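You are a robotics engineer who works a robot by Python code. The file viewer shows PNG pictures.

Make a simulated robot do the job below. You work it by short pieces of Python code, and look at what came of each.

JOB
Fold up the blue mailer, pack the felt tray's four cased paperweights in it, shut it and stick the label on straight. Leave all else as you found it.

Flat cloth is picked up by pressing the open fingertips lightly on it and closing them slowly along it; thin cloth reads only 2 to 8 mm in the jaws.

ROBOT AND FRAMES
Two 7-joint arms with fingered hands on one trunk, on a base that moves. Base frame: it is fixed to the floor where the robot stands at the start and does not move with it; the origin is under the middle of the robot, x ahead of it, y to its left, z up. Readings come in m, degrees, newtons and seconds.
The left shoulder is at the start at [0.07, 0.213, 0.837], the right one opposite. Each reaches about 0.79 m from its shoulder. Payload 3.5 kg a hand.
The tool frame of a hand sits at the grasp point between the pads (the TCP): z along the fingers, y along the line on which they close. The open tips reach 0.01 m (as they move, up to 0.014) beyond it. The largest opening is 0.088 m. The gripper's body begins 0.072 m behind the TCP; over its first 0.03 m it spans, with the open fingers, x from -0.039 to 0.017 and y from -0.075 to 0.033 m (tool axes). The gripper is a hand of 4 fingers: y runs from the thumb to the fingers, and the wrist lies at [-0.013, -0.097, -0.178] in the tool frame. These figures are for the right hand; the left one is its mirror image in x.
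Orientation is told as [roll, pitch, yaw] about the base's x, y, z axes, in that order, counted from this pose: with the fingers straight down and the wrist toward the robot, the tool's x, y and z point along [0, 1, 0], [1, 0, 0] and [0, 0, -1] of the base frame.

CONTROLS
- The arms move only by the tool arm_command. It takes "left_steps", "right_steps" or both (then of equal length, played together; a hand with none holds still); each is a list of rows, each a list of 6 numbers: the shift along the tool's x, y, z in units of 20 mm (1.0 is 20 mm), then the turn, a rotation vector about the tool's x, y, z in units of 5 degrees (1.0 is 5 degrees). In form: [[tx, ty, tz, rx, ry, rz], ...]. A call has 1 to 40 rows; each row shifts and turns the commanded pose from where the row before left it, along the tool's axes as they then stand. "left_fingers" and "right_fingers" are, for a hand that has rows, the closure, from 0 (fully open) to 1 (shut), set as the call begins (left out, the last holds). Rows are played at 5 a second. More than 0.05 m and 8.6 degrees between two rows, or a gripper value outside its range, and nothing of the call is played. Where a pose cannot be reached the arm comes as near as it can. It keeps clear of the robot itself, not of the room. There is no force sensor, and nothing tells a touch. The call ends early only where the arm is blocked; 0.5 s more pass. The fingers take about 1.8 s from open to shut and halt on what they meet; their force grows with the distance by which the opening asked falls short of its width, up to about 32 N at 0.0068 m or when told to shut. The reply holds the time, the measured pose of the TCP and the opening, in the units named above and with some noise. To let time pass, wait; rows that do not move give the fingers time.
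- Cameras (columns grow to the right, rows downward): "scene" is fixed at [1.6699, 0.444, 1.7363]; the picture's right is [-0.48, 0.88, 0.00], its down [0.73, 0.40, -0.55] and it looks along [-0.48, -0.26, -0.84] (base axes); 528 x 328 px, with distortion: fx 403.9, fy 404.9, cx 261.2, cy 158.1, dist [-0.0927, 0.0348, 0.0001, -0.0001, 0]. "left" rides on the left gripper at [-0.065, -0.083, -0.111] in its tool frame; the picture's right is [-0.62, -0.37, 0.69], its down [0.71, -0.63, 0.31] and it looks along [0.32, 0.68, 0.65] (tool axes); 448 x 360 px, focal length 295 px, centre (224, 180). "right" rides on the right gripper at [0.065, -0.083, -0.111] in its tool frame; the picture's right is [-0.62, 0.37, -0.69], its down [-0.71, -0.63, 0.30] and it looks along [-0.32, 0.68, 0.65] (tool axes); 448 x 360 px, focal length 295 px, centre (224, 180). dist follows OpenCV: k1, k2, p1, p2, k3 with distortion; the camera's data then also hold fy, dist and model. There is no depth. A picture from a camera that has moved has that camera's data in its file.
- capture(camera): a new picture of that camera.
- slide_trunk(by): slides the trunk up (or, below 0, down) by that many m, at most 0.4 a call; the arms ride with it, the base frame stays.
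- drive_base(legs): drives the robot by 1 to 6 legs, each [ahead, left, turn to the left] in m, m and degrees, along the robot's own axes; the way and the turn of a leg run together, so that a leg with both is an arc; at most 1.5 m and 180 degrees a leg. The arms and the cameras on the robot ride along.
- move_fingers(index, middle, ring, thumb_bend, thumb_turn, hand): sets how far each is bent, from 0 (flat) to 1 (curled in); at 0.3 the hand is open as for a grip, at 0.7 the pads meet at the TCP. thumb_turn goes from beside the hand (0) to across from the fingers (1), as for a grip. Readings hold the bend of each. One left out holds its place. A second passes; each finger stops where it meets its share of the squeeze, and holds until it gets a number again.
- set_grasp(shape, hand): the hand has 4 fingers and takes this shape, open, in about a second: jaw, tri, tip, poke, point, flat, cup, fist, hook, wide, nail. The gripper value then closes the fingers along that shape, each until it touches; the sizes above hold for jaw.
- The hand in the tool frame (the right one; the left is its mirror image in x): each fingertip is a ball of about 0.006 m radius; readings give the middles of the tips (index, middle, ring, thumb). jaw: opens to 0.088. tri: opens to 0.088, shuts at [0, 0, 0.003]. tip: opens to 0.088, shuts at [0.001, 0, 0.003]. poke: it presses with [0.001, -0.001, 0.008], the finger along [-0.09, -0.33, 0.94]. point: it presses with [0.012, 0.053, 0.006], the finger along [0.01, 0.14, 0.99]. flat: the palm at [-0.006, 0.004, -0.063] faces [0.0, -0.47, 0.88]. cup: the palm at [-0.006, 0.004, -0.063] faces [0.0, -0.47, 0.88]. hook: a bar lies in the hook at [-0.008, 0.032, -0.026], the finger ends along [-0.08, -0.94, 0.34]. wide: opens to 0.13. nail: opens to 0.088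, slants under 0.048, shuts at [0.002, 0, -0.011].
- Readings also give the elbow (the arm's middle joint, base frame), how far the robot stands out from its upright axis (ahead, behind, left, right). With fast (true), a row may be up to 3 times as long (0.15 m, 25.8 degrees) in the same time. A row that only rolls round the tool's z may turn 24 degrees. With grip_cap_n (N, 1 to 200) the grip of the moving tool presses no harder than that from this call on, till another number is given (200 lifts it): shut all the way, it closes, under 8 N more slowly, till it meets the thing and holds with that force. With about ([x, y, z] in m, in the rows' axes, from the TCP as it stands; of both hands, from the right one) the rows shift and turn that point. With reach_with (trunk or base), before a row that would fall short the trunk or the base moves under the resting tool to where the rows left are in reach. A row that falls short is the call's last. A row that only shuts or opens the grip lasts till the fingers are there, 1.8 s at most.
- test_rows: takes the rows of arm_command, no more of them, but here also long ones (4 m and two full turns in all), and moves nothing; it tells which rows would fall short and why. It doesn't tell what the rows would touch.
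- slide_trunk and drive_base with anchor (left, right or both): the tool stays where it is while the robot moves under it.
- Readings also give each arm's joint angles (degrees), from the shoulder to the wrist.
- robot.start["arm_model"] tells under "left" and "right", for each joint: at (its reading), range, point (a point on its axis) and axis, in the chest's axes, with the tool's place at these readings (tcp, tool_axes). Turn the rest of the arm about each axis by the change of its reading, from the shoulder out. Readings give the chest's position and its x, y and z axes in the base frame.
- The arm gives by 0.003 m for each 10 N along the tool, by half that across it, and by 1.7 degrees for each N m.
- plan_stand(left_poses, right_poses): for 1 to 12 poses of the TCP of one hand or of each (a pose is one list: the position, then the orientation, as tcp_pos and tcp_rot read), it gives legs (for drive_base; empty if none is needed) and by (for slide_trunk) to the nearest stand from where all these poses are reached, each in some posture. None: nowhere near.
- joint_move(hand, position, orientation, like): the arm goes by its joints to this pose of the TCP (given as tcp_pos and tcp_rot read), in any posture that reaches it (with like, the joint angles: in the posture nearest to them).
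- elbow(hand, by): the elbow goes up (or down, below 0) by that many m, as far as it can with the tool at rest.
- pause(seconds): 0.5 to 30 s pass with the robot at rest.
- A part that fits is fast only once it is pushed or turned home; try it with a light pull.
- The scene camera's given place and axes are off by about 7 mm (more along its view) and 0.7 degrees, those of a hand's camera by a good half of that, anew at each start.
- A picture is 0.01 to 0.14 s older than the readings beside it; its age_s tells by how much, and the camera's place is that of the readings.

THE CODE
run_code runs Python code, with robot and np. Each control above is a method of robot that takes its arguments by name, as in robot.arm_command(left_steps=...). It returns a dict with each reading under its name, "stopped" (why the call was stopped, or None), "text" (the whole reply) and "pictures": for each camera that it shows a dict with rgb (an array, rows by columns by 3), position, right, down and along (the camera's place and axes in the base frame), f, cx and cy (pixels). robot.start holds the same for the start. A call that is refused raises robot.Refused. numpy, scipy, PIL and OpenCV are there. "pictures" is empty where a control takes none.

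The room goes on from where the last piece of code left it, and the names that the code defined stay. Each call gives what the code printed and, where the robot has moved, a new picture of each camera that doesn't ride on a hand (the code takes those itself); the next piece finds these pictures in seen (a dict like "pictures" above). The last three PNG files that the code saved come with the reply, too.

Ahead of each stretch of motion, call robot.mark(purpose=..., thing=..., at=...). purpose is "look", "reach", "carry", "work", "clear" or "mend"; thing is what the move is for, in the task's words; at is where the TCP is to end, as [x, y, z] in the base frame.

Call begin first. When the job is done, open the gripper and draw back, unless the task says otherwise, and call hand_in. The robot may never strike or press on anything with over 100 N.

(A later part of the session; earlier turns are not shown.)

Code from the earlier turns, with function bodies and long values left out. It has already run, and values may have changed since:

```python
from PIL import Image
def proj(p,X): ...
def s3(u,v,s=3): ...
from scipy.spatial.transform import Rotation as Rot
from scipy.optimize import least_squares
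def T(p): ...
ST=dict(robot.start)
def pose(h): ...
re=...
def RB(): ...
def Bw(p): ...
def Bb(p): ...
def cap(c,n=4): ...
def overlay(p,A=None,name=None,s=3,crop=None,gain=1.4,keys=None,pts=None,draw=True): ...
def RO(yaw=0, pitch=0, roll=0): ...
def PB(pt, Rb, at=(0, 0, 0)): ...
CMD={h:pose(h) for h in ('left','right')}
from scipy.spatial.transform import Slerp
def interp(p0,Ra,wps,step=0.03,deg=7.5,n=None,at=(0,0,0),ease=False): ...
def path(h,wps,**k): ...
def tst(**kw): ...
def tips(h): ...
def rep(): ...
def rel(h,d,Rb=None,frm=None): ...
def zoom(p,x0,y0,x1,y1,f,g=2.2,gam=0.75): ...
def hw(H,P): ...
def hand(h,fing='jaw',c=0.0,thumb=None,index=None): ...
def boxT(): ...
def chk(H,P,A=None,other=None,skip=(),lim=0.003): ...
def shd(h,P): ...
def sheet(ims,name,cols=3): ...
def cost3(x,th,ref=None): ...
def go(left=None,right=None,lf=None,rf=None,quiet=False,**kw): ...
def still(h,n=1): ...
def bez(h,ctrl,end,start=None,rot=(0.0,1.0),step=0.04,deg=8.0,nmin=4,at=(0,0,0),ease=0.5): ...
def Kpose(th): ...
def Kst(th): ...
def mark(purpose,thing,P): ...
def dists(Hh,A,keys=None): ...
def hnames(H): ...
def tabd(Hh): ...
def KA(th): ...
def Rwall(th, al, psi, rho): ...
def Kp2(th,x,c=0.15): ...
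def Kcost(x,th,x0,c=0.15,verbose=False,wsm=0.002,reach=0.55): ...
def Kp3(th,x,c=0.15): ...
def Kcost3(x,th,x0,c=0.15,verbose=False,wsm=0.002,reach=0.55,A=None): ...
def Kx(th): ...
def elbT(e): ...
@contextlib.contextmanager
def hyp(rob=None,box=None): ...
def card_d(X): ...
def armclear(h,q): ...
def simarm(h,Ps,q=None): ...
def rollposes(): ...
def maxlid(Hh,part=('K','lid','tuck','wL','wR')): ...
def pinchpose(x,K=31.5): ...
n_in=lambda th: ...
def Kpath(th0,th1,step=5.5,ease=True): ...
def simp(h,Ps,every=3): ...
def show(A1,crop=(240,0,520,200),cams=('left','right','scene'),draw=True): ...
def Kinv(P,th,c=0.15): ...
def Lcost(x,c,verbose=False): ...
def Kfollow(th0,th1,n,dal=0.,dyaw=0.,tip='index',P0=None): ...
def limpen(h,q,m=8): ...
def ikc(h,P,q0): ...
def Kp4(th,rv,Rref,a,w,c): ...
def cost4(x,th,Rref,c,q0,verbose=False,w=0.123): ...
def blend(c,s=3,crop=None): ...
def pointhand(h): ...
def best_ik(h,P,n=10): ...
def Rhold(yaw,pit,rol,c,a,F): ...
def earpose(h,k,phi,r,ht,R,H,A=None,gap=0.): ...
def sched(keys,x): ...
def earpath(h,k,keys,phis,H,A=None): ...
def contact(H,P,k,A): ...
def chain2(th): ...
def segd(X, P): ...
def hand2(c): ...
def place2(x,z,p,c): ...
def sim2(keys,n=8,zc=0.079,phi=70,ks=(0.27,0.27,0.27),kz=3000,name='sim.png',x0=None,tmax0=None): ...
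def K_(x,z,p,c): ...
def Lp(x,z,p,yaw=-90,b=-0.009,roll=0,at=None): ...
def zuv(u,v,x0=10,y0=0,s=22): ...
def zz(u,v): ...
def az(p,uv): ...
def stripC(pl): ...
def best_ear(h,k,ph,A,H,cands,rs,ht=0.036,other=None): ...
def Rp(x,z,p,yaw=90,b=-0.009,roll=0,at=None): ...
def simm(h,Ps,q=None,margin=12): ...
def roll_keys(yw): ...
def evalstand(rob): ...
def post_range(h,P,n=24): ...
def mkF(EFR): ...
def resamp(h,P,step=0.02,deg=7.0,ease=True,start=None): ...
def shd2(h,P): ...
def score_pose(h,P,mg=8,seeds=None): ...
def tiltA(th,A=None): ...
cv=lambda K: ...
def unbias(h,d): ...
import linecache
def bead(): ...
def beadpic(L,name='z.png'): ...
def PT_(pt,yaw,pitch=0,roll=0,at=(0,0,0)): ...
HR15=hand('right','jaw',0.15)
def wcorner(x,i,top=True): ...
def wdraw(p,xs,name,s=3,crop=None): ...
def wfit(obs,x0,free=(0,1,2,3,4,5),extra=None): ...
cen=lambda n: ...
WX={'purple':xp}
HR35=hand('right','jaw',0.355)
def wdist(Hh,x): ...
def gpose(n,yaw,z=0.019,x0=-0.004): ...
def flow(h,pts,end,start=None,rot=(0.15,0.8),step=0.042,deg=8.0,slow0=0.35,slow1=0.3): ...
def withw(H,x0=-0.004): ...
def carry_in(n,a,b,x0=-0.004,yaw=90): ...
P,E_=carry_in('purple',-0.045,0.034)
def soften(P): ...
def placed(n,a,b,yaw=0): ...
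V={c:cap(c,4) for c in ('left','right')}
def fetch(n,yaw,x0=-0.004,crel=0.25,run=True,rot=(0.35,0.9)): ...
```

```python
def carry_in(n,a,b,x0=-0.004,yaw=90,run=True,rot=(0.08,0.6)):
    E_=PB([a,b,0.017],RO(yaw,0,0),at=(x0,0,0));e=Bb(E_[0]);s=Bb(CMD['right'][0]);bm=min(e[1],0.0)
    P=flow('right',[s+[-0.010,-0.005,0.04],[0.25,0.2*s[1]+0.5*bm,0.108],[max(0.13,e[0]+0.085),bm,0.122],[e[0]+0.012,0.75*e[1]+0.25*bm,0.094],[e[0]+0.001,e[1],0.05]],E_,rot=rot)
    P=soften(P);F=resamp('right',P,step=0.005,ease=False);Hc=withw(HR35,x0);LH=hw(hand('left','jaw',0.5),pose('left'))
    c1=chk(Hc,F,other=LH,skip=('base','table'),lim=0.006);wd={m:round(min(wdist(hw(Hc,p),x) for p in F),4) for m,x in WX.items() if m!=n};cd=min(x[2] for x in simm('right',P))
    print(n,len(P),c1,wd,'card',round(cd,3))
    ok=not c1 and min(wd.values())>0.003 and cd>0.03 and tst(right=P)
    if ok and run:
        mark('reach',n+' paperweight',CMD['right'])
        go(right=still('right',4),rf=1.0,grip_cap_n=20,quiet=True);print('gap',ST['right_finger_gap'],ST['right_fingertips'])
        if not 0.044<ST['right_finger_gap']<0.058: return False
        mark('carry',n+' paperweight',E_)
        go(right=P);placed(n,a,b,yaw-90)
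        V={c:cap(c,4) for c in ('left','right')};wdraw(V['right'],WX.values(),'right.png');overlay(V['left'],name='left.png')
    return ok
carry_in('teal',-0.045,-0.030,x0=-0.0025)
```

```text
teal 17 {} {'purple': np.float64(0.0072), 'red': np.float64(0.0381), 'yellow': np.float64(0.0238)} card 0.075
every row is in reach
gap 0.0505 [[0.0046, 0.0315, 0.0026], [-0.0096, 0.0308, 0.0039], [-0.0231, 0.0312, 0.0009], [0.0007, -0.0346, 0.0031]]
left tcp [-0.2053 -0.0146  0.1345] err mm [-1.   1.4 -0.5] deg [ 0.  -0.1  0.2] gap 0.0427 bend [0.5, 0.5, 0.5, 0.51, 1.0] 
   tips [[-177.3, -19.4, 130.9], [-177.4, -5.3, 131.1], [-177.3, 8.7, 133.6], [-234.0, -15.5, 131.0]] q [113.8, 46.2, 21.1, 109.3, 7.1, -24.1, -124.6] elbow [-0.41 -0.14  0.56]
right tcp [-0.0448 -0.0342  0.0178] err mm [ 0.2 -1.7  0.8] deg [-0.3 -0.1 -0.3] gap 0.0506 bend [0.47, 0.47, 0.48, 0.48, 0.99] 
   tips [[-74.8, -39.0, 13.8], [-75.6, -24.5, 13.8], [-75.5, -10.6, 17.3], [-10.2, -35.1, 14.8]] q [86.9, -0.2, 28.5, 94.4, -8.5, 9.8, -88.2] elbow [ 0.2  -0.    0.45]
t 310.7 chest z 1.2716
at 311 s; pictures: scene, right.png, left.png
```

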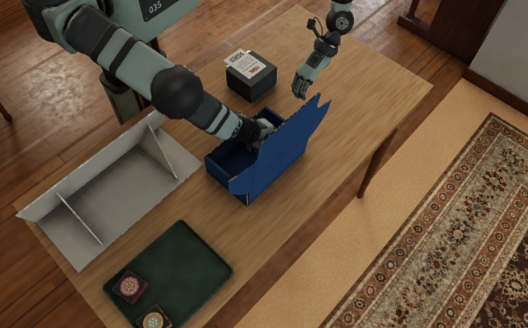

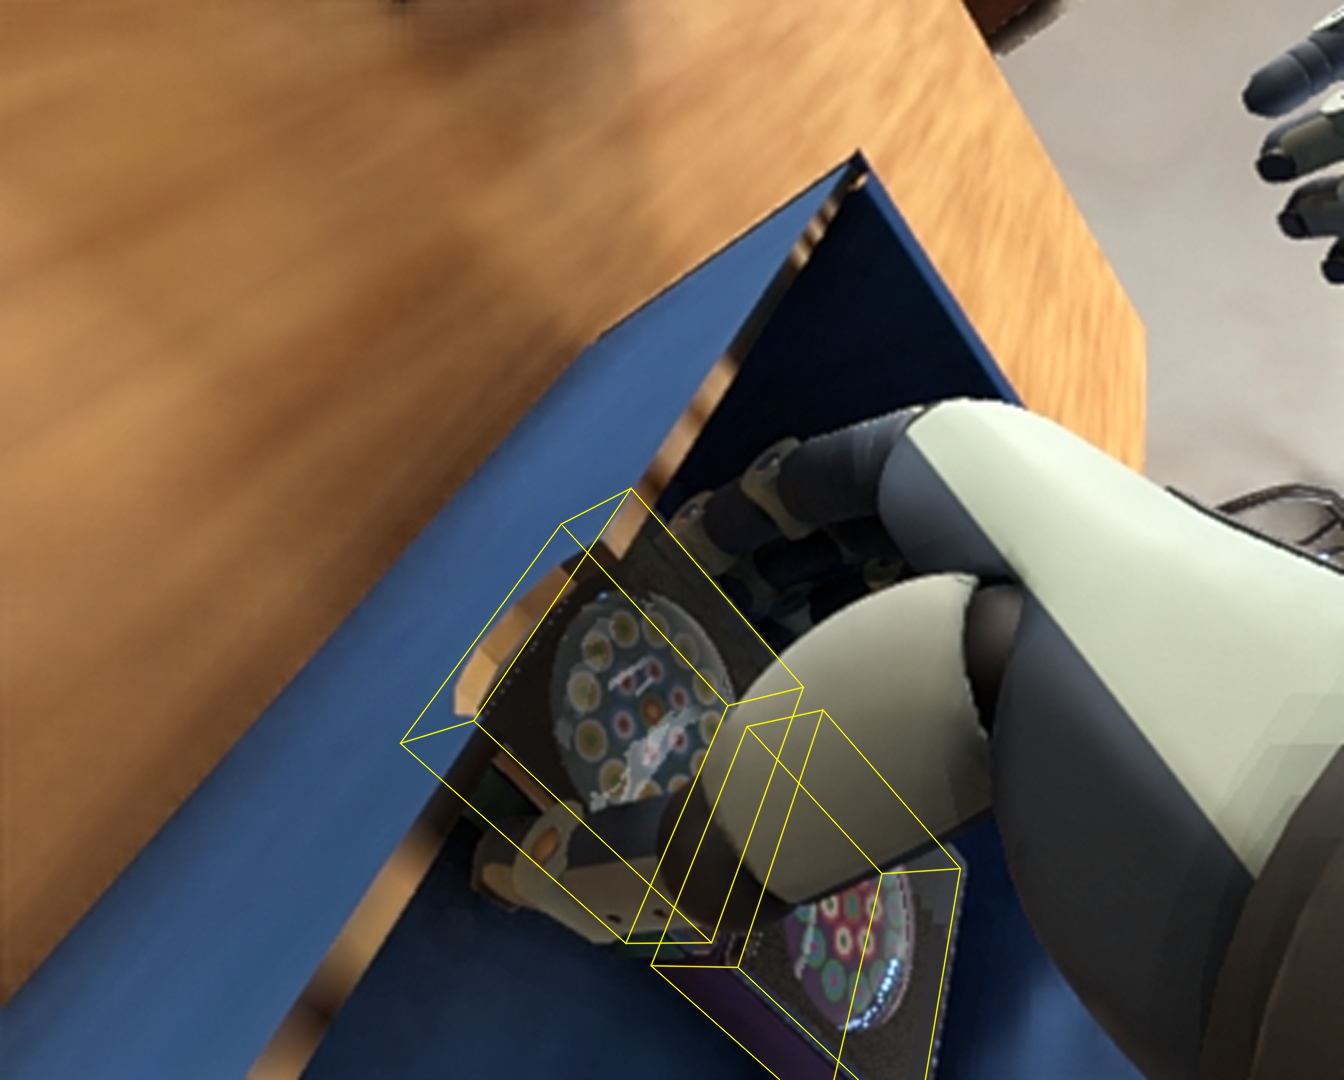

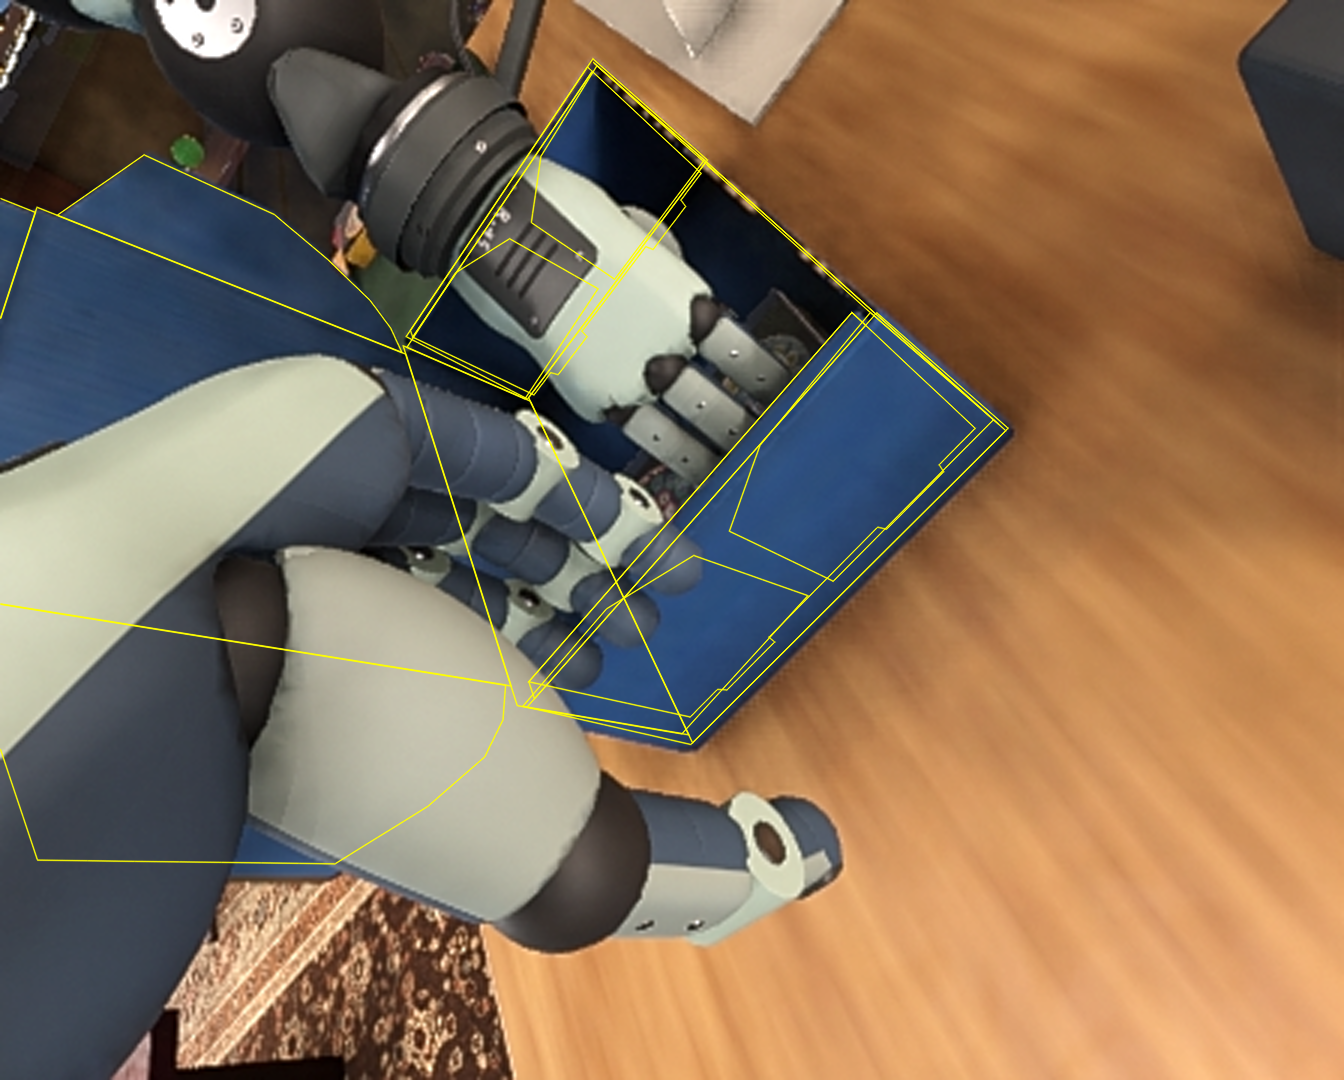

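```python
for n in ('red','yellow'): WX[n][0]-=0.0018
unbias('right',[0,-1.0,0])
if fetch('red',WX['red'][2]+90,x0=-0.006):
    pr=cap('right',4);wdraw(pr,WX.values(),'right.png')
```

```text
red 18 {} {'purple': np.float64(0.013), 'teal': np.float64(0.0035), 'red': np.float64(0.0059), 'yellow': np.float64(0.0617)} card 0.074 [  75.   52.   18.   48.  -26.  -63. -130.] 0.556
every row is in reach
left tcp [-0.2048 -0.015   0.1347] err mm [-0.5  1.  -0.3] deg [ 0.  -0.1  0.2] gap 0.0427 bend [0.5, 0.5, 0.5, 0.51, 1.0] 
   tips [[-176.9, -19.8, 131.1], [-177.0, -5.7, 131.3], [-176.9, 8.3, 133.8], [-233.5, -15.9, 131.2]] q [113.2, 45.9, 21.1, 108.8, 6.8, -24.2, -124.7] elbow [-0.41 -0.14  0.55]
right tcp [0.4602 0.0254 0.0212] err mm [ 0.1 -0.4  2.2] deg [-0.1 -0.6  0.1] gap 0.0762 bend [0.36, 0.36, 0.36, 0.35, 0.98] 
   tips [[419.4, 10.9, 17.1], [416.3, 24.3, 18.0], [413.2, 38.0, 21.0], [502.8, 34.6, 18.9]] q [75.9, 51.7, 15.9, 48.3, -28.2, -62.4, -128.0] elbow [ 0.45 -0.1   0.42]
t 316.8 chest z 1.272
(np.float64(0.07694264728003429), array([1.06588149, 0.29007639, 0.42211109]))
at 317 s; pictures: scene, right.png
```

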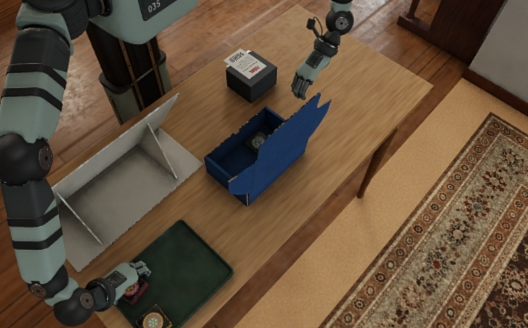

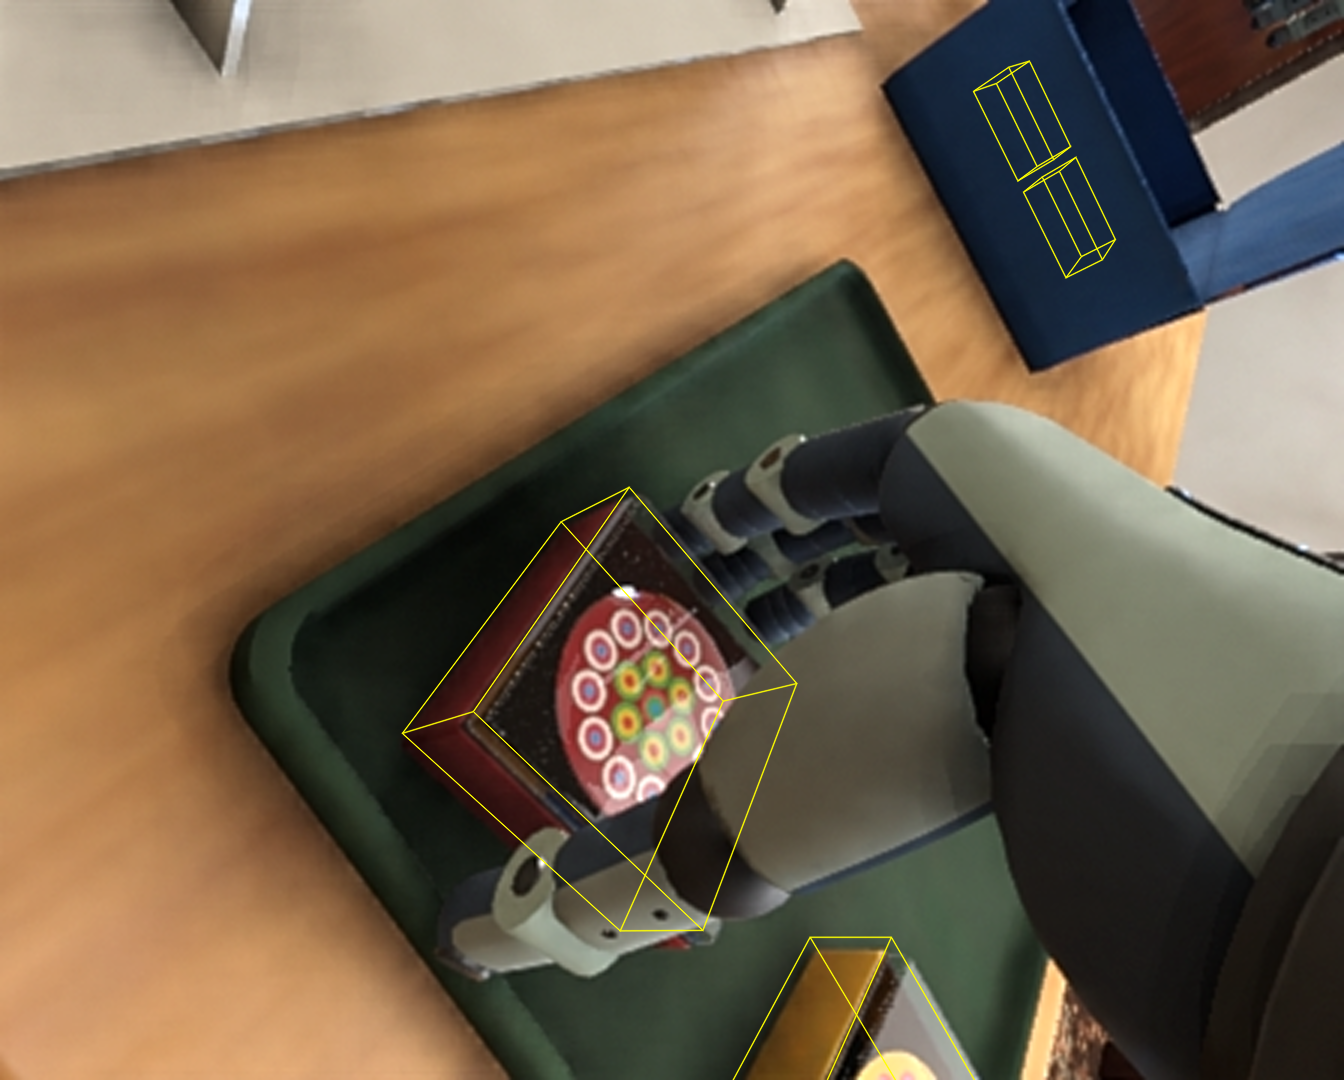

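```python
def carry_in(n,a,b,x0=-0.004,yaw=90,run=True,rot=(0.08,0.6),dz=0.0,lim=0.006):
    E_=PB([a,b,0.017+dz],RO(yaw,0,0),at=(x0,0,0));e=Bb(E_[0]);G=rel('right',[0,0,dz]);s=Bb(G[0]);bm=min(e[1],0.0)
    P=flow('right',[s+[-0.010,-0.005,0.04],[0.25,0.2*s[1]+0.5*bm,0.108],[max(0.13,e[0]+0.085),bm,0.122],[e[0]+0.012,0.75*e[1]+0.25*bm,0.098],[e[0]+0.001,e[1],0.05]],E_,rot=rot,start=G)
    P=soften(P);F=resamp('right',P,step=0.005,ease=False);Hc=withw(HR35,x0);LH=hw(hand('left','jaw',0.5),pose('left'))
    c1=chk(Hc,F,other=LH,skip=('base','table'),lim=lim);wd={m:round(min(wdist(hw(Hc,p),x) for p in F),4) for m,x in WX.items() if m!=n};cd=min(x[2] for x in simm('right',P))
    print(n,len(P),c1,wd,'card',round(cd,3))
    ok=not c1 and min(wd.values())>0.003 and cd>0.03 and tst(right=P)
    if ok and run:
        mark('reach',n+' paperweight',G)
        go(right=[G]*4,rf=1.0,grip_cap_n=20,quiet=True);print('gap',ST['right_finger_gap'],ST['right_fingertips'])
        if not 0.044<ST['right_finger_gap']<0.058: return False
        mark('carry',n+' paperweight',E_)
        go(right=P);placed(n,a,b,yaw-90)
        V={c:cap(c,4) for c in ('left','right')};wdraw(V['right'],WX.values(),'right.png');overlay(V['left'],name='left.png')
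    return ok
carry_in('red',0.044,0.034,x0=-0.007,yaw=89,dz=0.0012,lim=0.004)
```

```text
red 16 {} {'purple': np.float64(0.0151), 'teal': np.float64(0.0258), 'yellow': np.float64(0.0397)} card 0.09
every row is in reach
gap 0.0571 [[0.0049, 0.0311, 0.0038], [-0.0087, 0.028, 0.004], [-0.0226, 0.0269, -0.0004], [0.0001, -0.0426, 0.0019]]
left tcp [-0.2041 -0.0173  0.136 ] err mm [ 0.2 -1.3  1. ] deg [0.1 0.  0.1] gap 0.0427 bend [0.5, 0.5, 0.5, 0.51, 1.0] 
   tips [[-176.1, -22.1, 132.4], [-176.2, -8.0, 132.6], [-176.1, 6.0, 135.1], [-232.7, -18.1, 132.6]] q [112.4, 45.6, 21.4, 108.0, 6.5, -24.4, -124.7] elbow [-0.4  -0.14  0.55]
right tcp [0.0374 0.0222 0.0317] err mm [-6.5 -4.8 13.5] deg [0.8 1.2 0.2] gap 0.0505 bend [0.54, 0.56, 0.65, 0.43, 0.95] 
   tips [[13.8, 16.6, 29.4], [15.7, 31.6, 30.6], [21.6, 44.3, 37.4], [79.0, 14.5, 28.2]] q [89.9, 11.9, 22.6, 92.0, -15.6, -1.4, -96.1] elbow [ 0.26 -0.    0.47]
t 321.7 chest z 1.2764
at 322 s; pictures: scene, right.png, left.png
```

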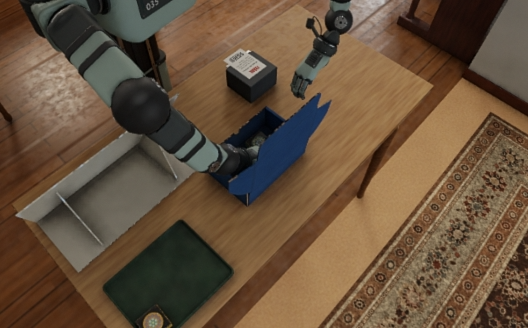

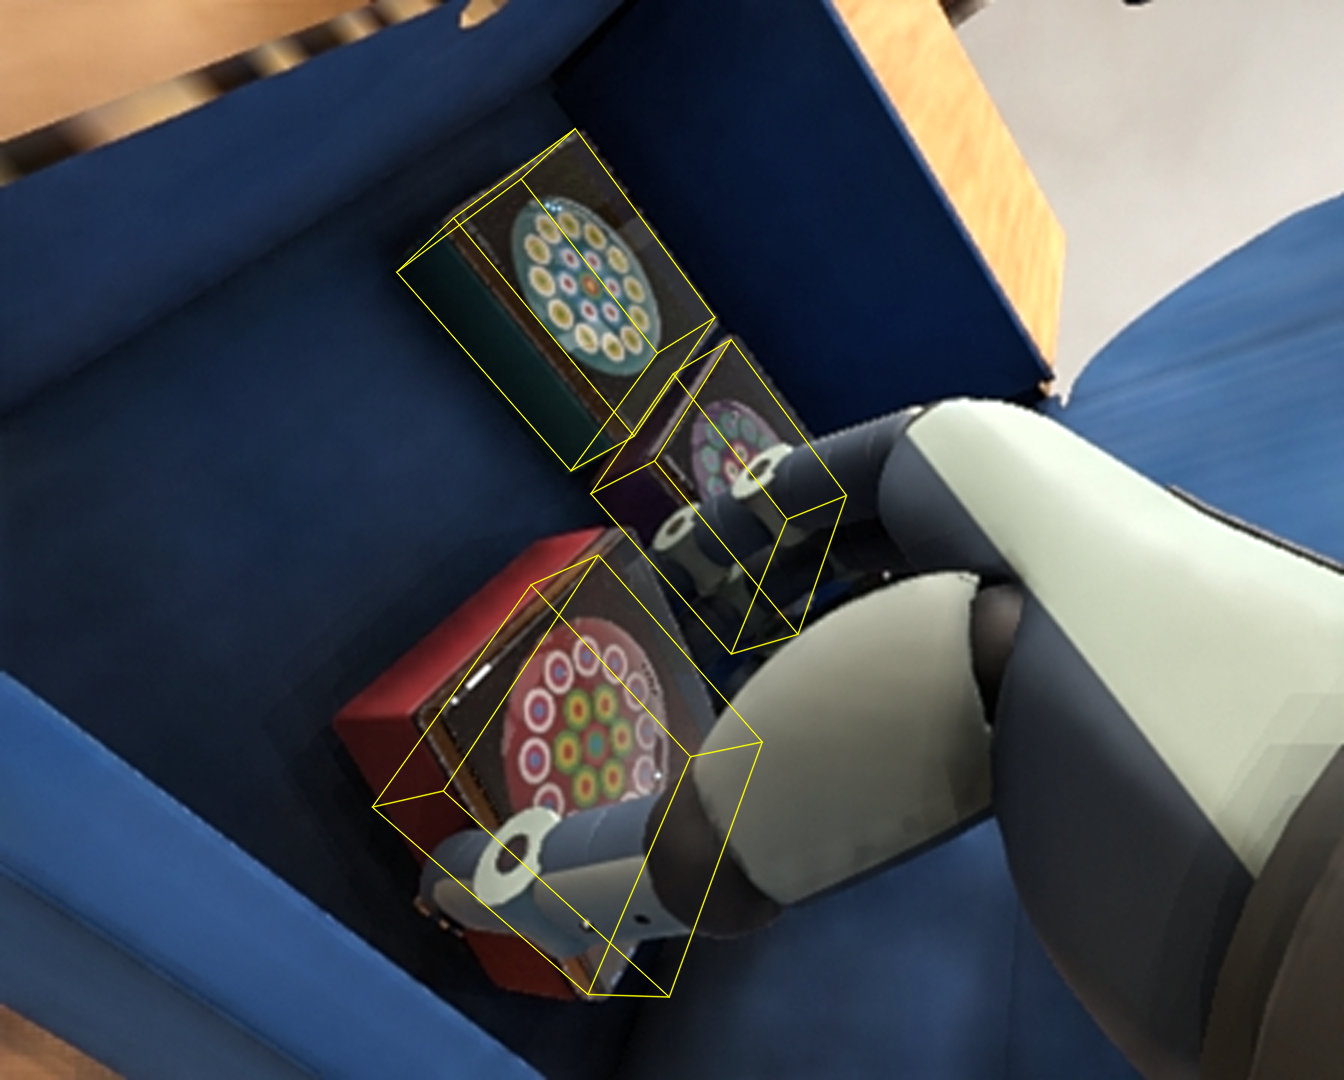

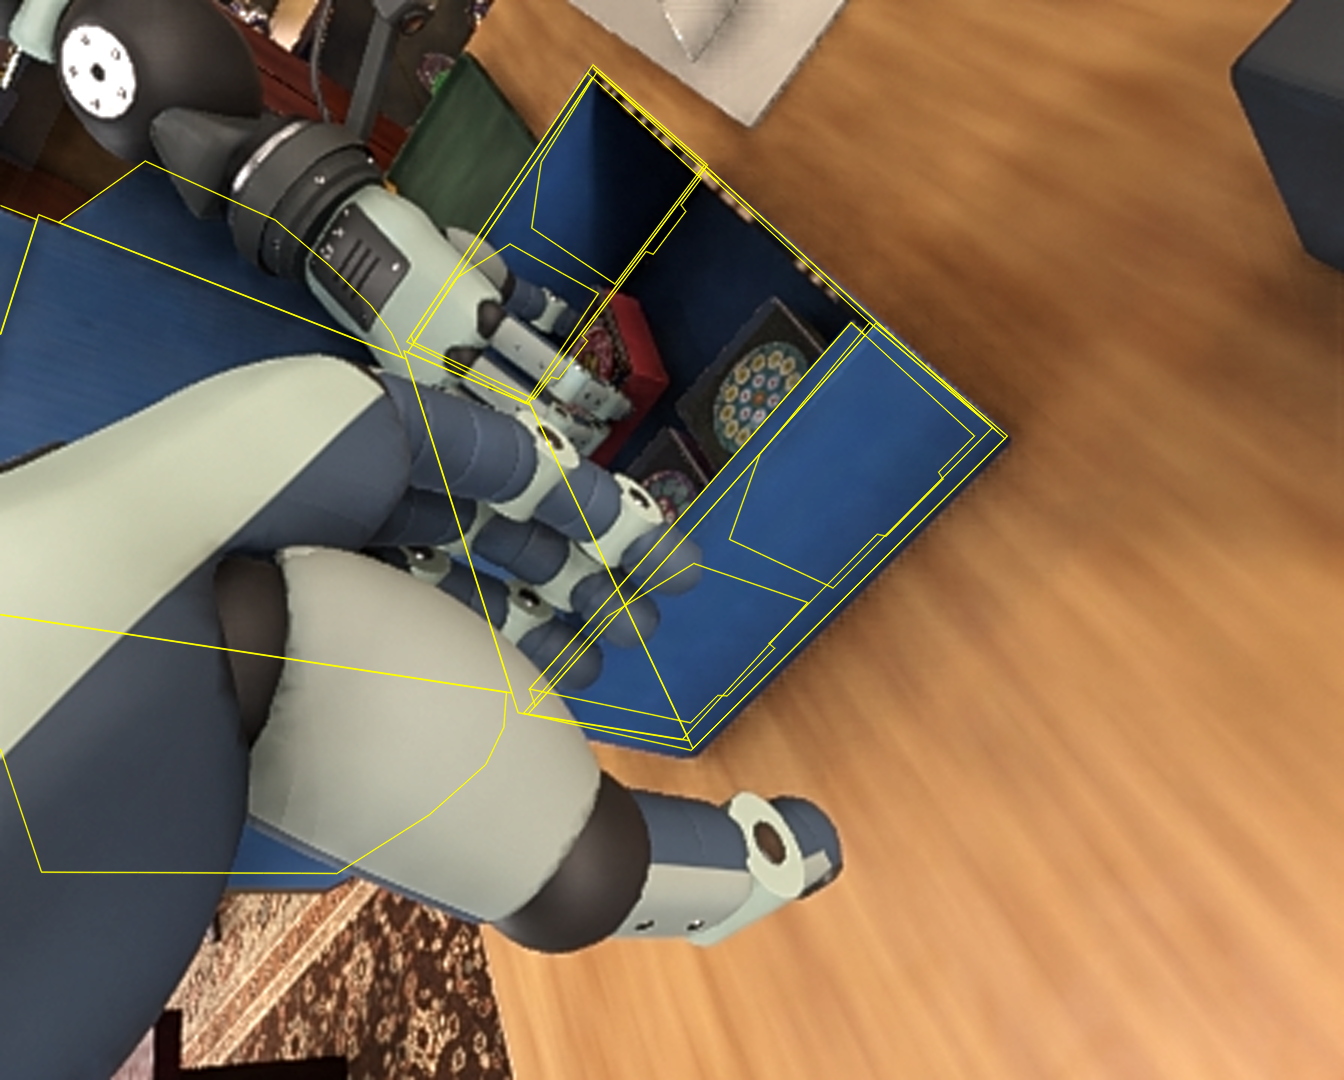

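```python
mark('mend','red paperweight',rel('right',[-0.004,-0.003,0.011]))
go(right=path('right',[rel('right',[-0.004,-0.003,0.011])],n=2))
V={c:cap(c,6) for c in ('left','right')};overlay(V['right'],name='right.png',draw=False,gain=1.9)
Image.fromarray(zoom(V['left'],170,80,270,170,10,g=2.5)).save('z.png');print(ST['right_fingertips'])
```

```text
left tcp [-0.2041 -0.0158  0.1348] err mm [ 0.2  0.2 -0.2] deg [ 0.  -0.1  0.1] gap 0.0427 bend [0.5, 0.5, 0.5, 0.51, 1.0] 
   tips [[-176.2, -20.6, 131.2], [-176.2, -6.5, 131.4], [-176.2, 7.5, 133.9], [-232.8, -16.6, 131.3]] q [112.7, 45.8, 21.3, 108.4, 6.6, -24.3, -124.7] elbow [-0.4  -0.14  0.56]
right tcp [0.0385 0.0255 0.0352] err mm [-1.4  1.5  6. ] deg [ 0.4  0.3 -0.2] gap 0.0499 bend [0.53, 0.55, 0.63, 0.44, 0.96] 
   tips [[13.1, 19.6, 32.0], [16.2, 35.4, 33.1], [23.1, 48.4, 39.1], [79.9, 18.3, 33.1]] q [91.2, 11.7, 22.6, 93.4, -14.5, -0.7, -95.0] elbow [ 0.26 -0.    0.48]
t 322.5 chest z 1.2759
[[0.0065, 0.0252, 0.0033], [-0.0094, 0.0225, 0.0023], [-0.0226, 0.0159, -0.0037], [0.0064, -0.0416, 0.0018]]
at 322 s; pictures: scene, right.png, z.png
```

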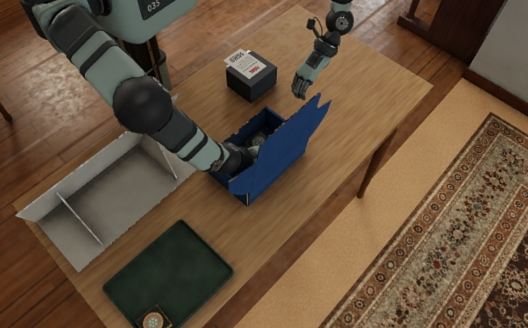

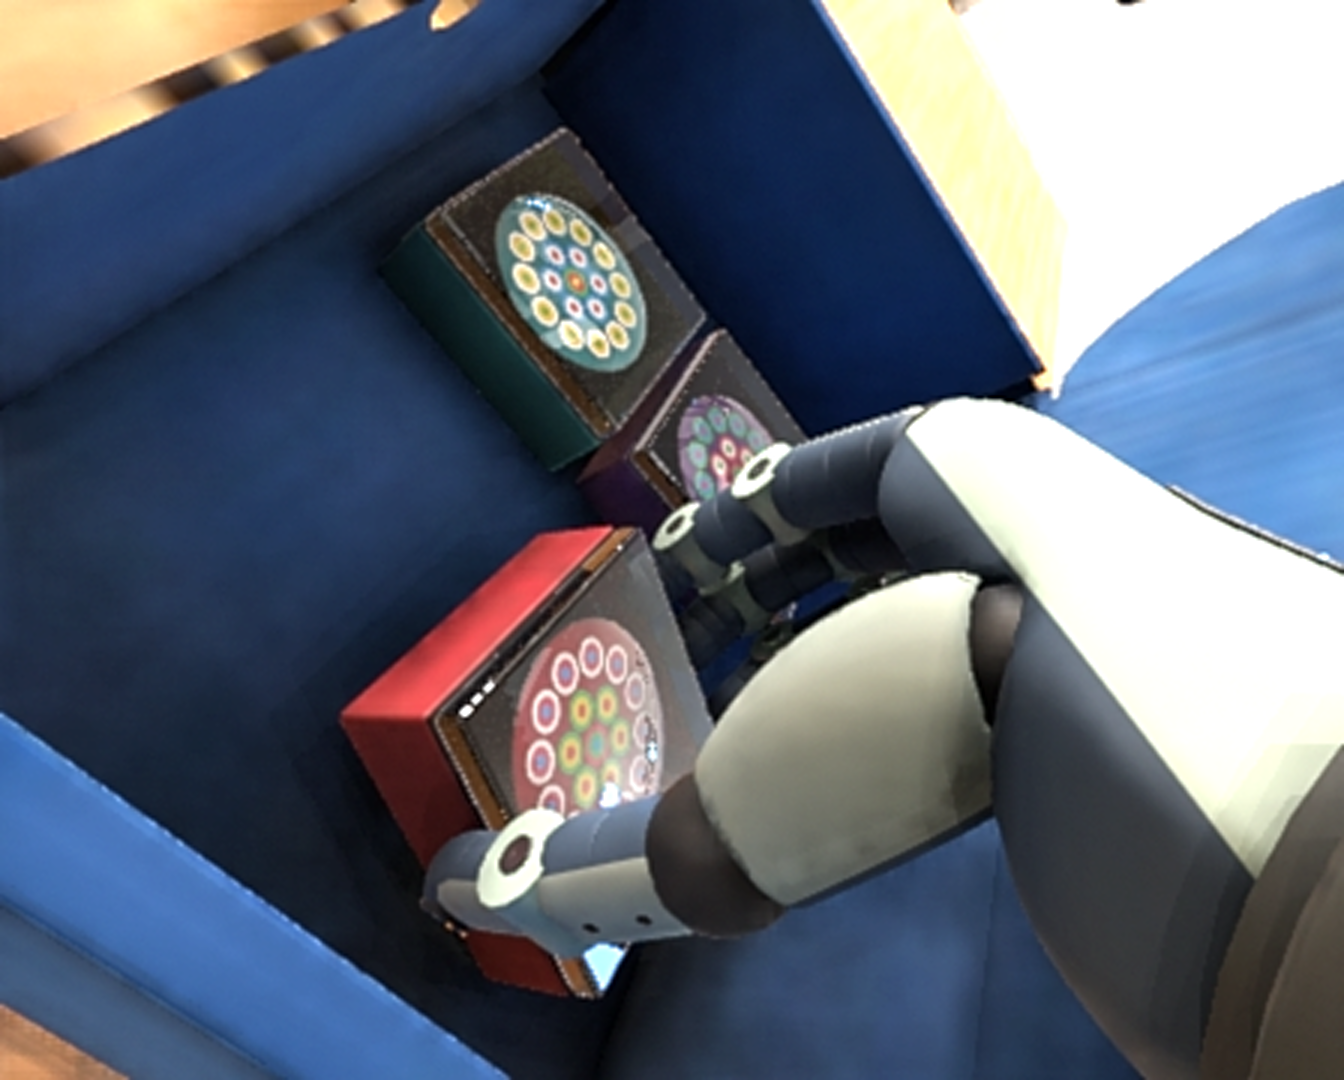

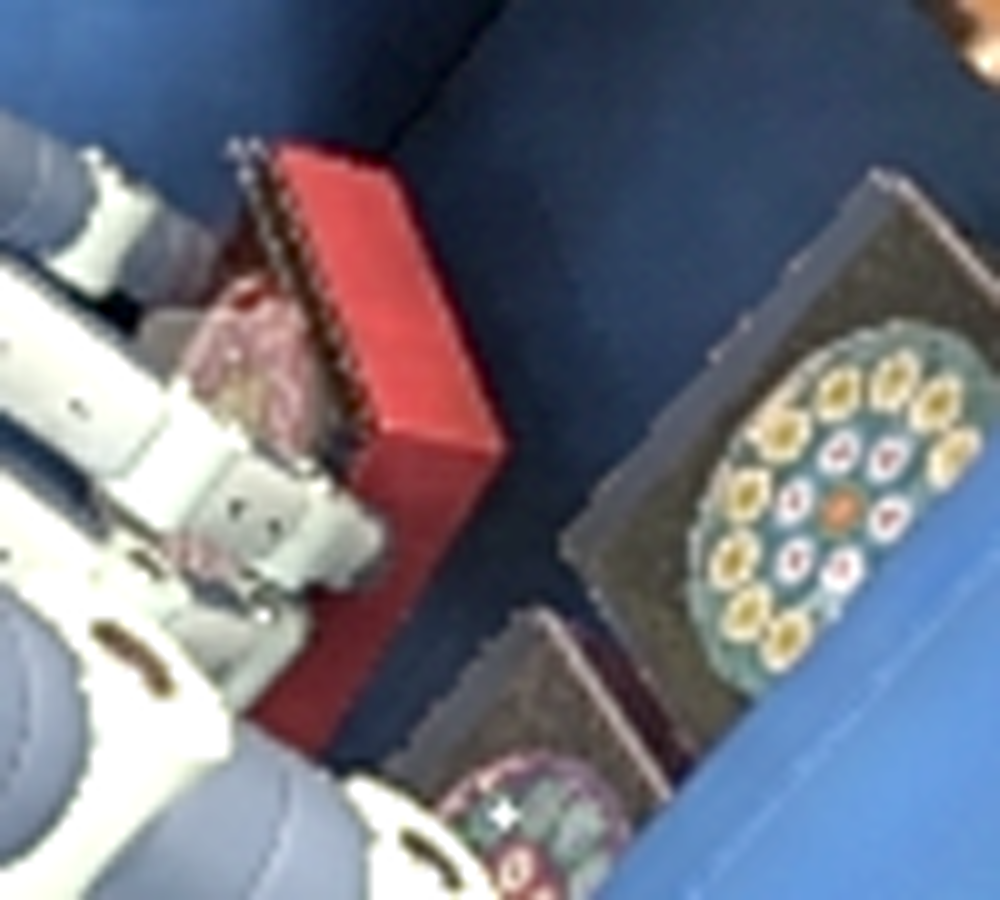

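```python
def cpose(x): return np.array(x[:3]),Rot.from_euler('xyz',x[3:6],degrees=True).as_matrix()
CC={k:np.array([0.02835*(1 if k[1]=='R' else -1),0.02835*(1 if k[0]=='B' else -1),0.01075*(1 if k[2]=='t' else -1)]) for k in [a+b+c for a in 'FB' for b in 'LR' for c in 'tb']}
zl=lambda u,v:(170+(u+.5)/10-.5,80+(v+.5)/10-.5)
ob=[(V['right'],'FRt',s3(444,716)),(V['right'],'FLt',s3(638,529)),(V['right'],'BRt',s3(600,996)),(V['right'],'FRb',s3(341,717)),(V['right'],'FLb',s3(541,534)),(V['right'],'BRb',s3(490,980)),
    (V['left'],'FRt',zl(235,145)),(V['left'],'FRb',zl(385,165)),(V['left'],'FLb',zl(508,445))]
def res(x):
    p,R=cpose(x);return np.concatenate([proj(c,Bw(p+R@CC[k]))[0]-uv for c,k,uv in ob])
s=least_squares(res,[0.046,0.034,0.025,-20,0,0],x_scale=[1e-3]*3+[1]*3);xr=s.x;print(xr.round(4),s.fun.round(1))
p,R=cpose(xr);print({k:(p+R@v).round(4).tolist() for k,v in CC.items()});print(tips('right').round(4))
print('tips in case frame',((tips('right')-p)@R).round(4))
```

```text
[  0.0485   0.0236   0.0237 -15.7295  -3.7188 -10.6127] [ 1.2  0.3 -1.8 -1.8 -1.8  1.3  0.6 -0.2  0.5  0.4  1.2 -0.3  1.1 -1.2
 -0.   0.8 -1.   0.4]
{'FLt': [0.0151, 0.0051, 0.0398], 'FLb': [0.0153, -0.0009, 0.0192], 'FRt': [0.0707, -0.0053, 0.0435], 'FRb': [0.0709, -0.0113, 0.0229], 'BLt': [0.0261, 0.0585, 0.0245], 'BLb': [0.0263, 0.0526, 0.0038], 'BRt': [0.0817, 0.0481, 0.0282], 'BRb': [0.082, 0.0421, 0.0075]}
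[[0.0131 0.0196 0.032 ]
 [0.0162 0.0354 0.0331]
 [0.0231 0.0484 0.0391]
 [0.0799 0.0183 0.0331]]
tips in case frame [[-0.0334 -0.0129  0.0073]
 [-0.0333  0.0023  0.0127]
 [-0.0285  0.0143  0.022 ]
 [ 0.0324 -0.0015  0.0072]]
at 322 s; pictures: none, as the robot has not moved
```

```python
pc,Rc=cpose(xr);ph,Rh_=pose('right');phb=Bb(ph);Rhb=RB().T@Rh_
rel_p=Rc.T@(phb-pc);rel_R=Rc.T@Rhb
sl=Slerp([0,1],Rot.from_matrix([Rc,np.eye(3)]));P=[]
for t,lift in ((0,0.0005),(0.2,0.0015),(0.45,0.002),(0.7,0.002),(0.9,0.001),(1,-0.0005)):
    Rk=sl(t).as_matrix();c=pc+t*(np.array([0.045,0.034,0])-pc);c[2]=0.0025+lift-min((Rk@v)[2] for v in CC.values())+(1-t)*0.0013
    P.append((Bw(c+Rk@rel_p),RB()@Rk@rel_R))
Hc=hand('right','jaw',0.4);print(chk(Hc,P,skip=('table',),lim=0.008),{m:round(min(wdist(hw(Hc,p),WX[m]) for p in P),4) for m in ('purple','teal')},[round(x[2],3) for x in simm('right',P)])
if tst(right=P):
    mark('mend','red paperweight',P)
    go(right=P);placed('red',0.045,0.034)
    V={c:cap(c,4) for c in ('left','right')};wdraw(V['right'],WX.values(),'right.png');wdraw(V['left'],WX.values(),'left.png')
```

```text
{} {'purple': np.float64(0.0105), 'teal': np.float64(0.0198)} [np.float64(0.12), np.float64(0.116), np.float64(0.111), np.float64(0.106), np.float64(0.103), np.float64(0.101)]
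every row is in reach
left tcp [-0.2046 -0.0161  0.135 ] err mm [-0.3 -0.1  0. ] deg [ 0.  -0.1  0.2] gap 0.0427 bend [0.5, 0.5, 0.5, 0.51, 1.0] 
   tips [[-176.6, -20.9, 131.4], [-176.7, -6.8, 131.6], [-176.7, 7.2, 134.1], [-233.3, -17.0, 131.5]] q [113.6, 46.0, 21.1, 109.0, 6.9, -24.3, -124.6] elbow [-0.4  -0.15  0.55]
right tcp [0.0331 0.0313 0.028 ] err mm [-2.5  0.5  3.5] deg [ 0.   0.3 -0.2] gap 0.0501 bend [0.52, 0.54, 0.62, 0.44, 0.96] 
   tips [[7.8, 23.6, 24.7], [7.4, 37.1, 28.3], [12.8, 49.2, 36.7], [73.0, 33.0, 22.5]] q [89.7, 11.1, 19.2, 96.4, -22.6, 8.8, -115.5] elbow [ 0.26 -0.    0.47]
t 324.0 chest z 1.2715
Traceback (most recent call last):
  File "code242", line 11, in <module>
    V={c:cap(c,4) for c in ('left','right')};wdraw(V['right'],WX.values(),'right.png');wdraw(V['left'],WX.values(),'left.png')
         ~~~^^^^^
  File "code18", line 8, in cap
    p=avg_cap(c,n); p['raw']=dict(p); p['cam']=c; return corr(c,p,None,CAL)
                                                         ~~~~^^^^^^^^^^^^^^
  File "code17", line 35, in corr
    d=C[cam];q=dict(p);M=Rot.from_rotvec(d[3:]).as_matrix()@Rc(p)
                                                            ~~^^^
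TypeError: 'numpy.ndarray' object is not callable
at 324 s; pictures: scene
```

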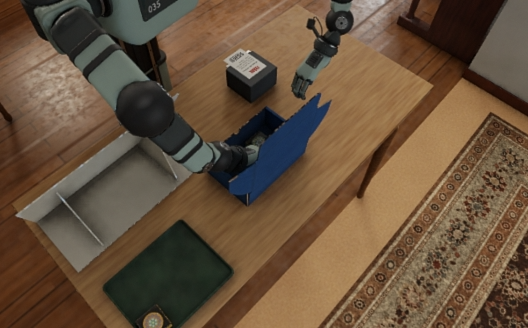

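```python
import ast
defs={}
for k_ in sorted([k for k in linecache.cache if re.match(r'code\d+$',k)],key=lambda s:int(s[4:])):
    src_=''.join(linecache.cache[k_][2])
    try: tr_=ast.parse(src_)
    except Exception: continue
    for nd in tr_.body:
        if isinstance(nd,ast.FunctionDef): defs[nd.name]=(k_,ast.get_source_segment(src_,nd))
bad_=[n for n in defs if not callable(globals().get(n))];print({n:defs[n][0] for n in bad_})
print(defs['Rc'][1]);exec(defs['Rc'][1],globals())
V={c:cap(c,4) for c in ('left','right')};wdraw(V['right'],WX.values(),'right.png');wdraw(V['left'],WX.values(),'left.png')
```

```text
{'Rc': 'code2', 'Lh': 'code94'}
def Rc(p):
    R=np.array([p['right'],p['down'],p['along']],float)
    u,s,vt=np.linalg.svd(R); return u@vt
at 324 s; pictures: right.png, left.png
```

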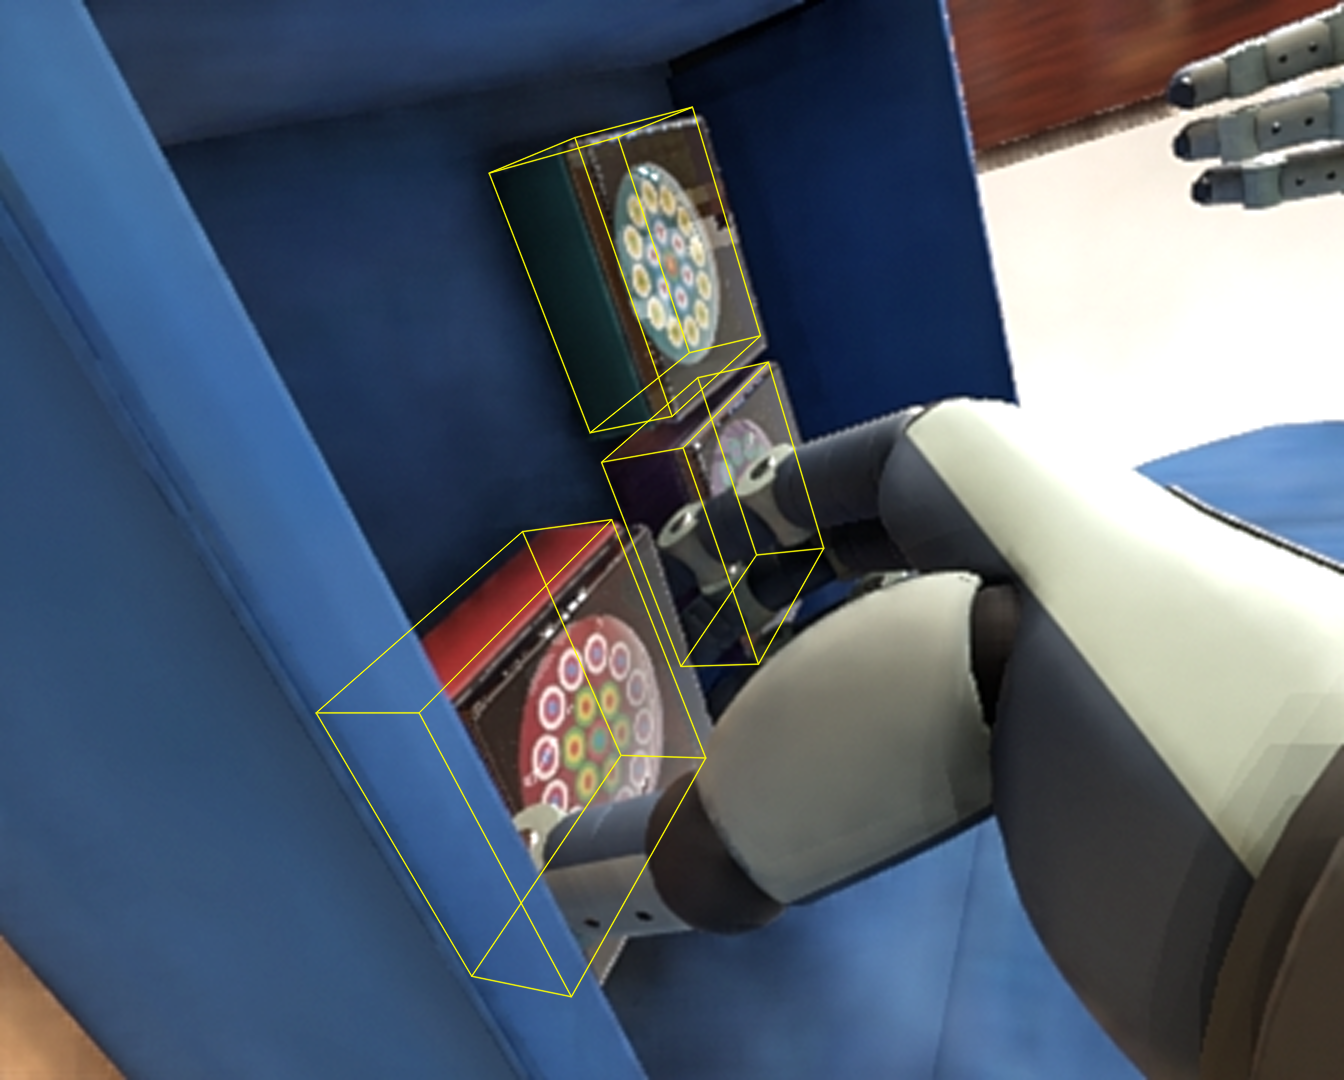

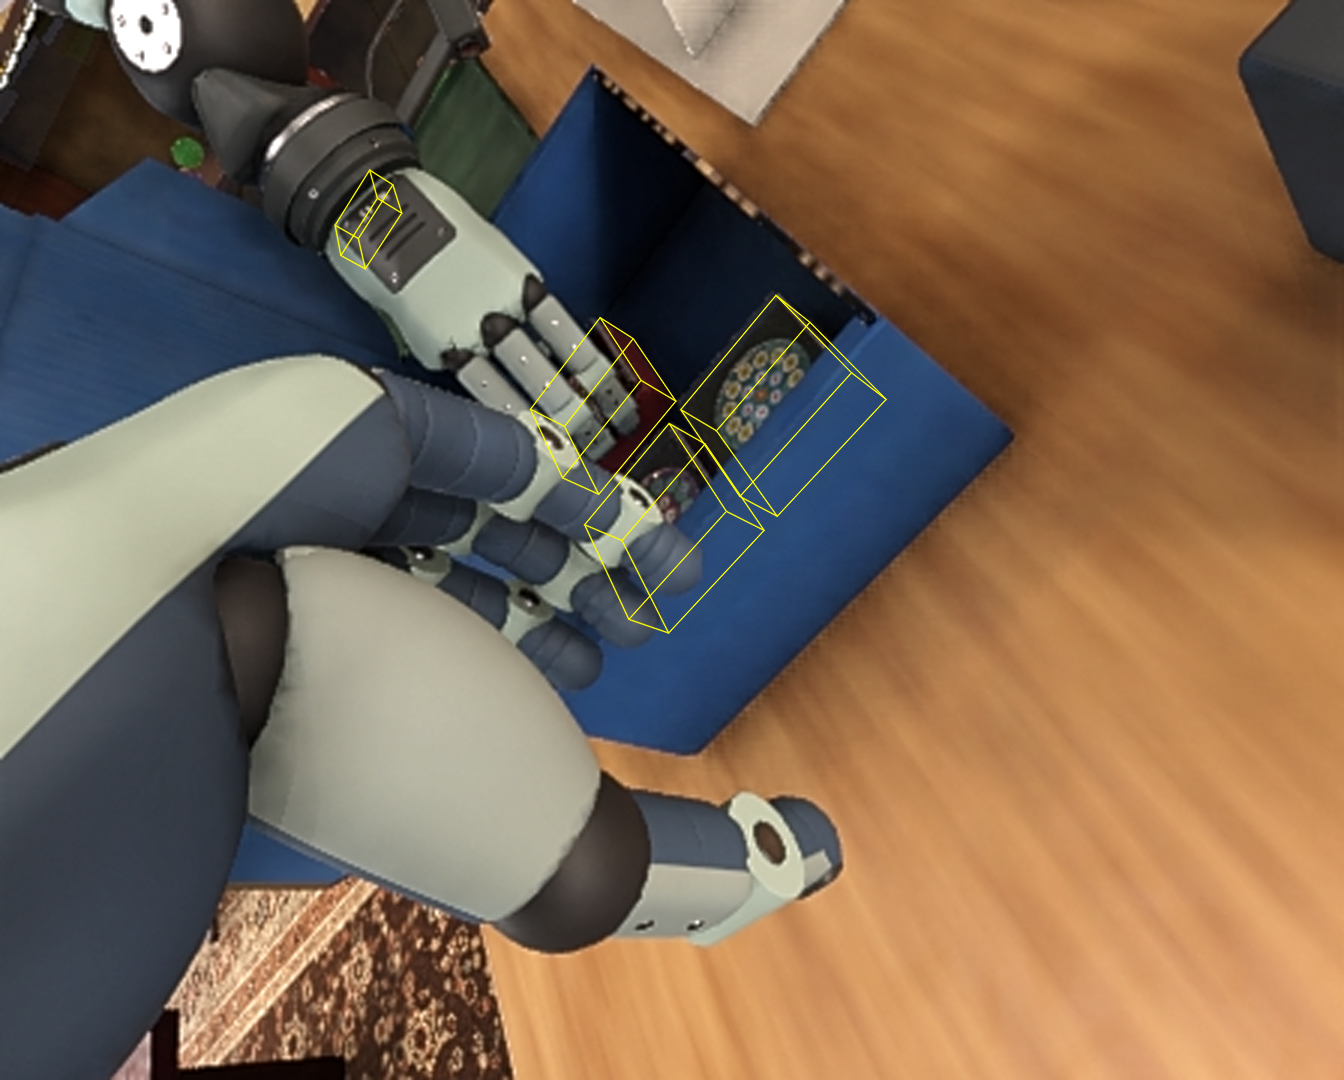

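```python
placed('red',0.0435,0.036)
G=gpose('yellow',WX['yellow'][2],z=0.062);g=Bb(G[0]);s=Bb(CMD['right'][0])
P=flow('right',[s+[0.003,-0.003,0.035],[s[0]+0.016,0.012,0.095],[0.135,-0.003,0.122],[0.27,0.02,0.11]],G,rot=(0.08,0.97))
# first straighten the hand, then turn it
Rm=RB()@RO(88,0,0);n_=len(P);k_=5
s1=Slerp([0,k_,n_],Rot.from_matrix([CMD['right'][1],Rm,G[1]]));P=[(p[0],s1(i+1).as_matrix()) for i,p in enumerate(P)]
P=resamp('right',P,step=0.042,deg=8,ease=True);H1=hand('right','jaw',0.2)
F=resamp('right',P,step=0.005,ease=False);o=simm('right',P)
print(len(P),chk(H1,F[3:],skip=('base','table'),lim=0.008),{m:round(min(wdist(hw(H1,p),x) for p in F[2:]),4) for m,x in WX.items()},[round(x[2],3) for x in o],o[-1][1].round(0))
print([Bb(p[0]).round(3).tolist() for p in P[:6]]);tst(right=P)
```

```text
19 {} {'purple': np.float64(0.0104), 'teal': np.float64(0.0212), 'red': np.float64(0.0045), 'yellow': np.float64(0.0254)} [np.float64(0.105), np.float64(0.105), np.float64(0.099), np.float64(0.098), np.float64(0.101), np.float64(0.099), np.float64(0.09), np.float64(0.082), np.float64(0.075), np.float64(0.069), np.float64(0.064), np.float64(0.062), np.float64(0.063), np.float64(0.069), np.float64(0.076), np.float64(0.082), np.float64(0.088), np.float64(0.093), np.float64(0.096)] [101.  57.  10.  83.  -9.  10. -52.]
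[[0.038, 0.028, 0.052], [0.044, 0.021, 0.079], [0.062, 0.009, 0.1], [0.089, 0.002, 0.113], [0.122, -0.002, 0.12], [0.155, -0.002, 0.121]]
every row is in reach
at 324 s; pictures: scene
```

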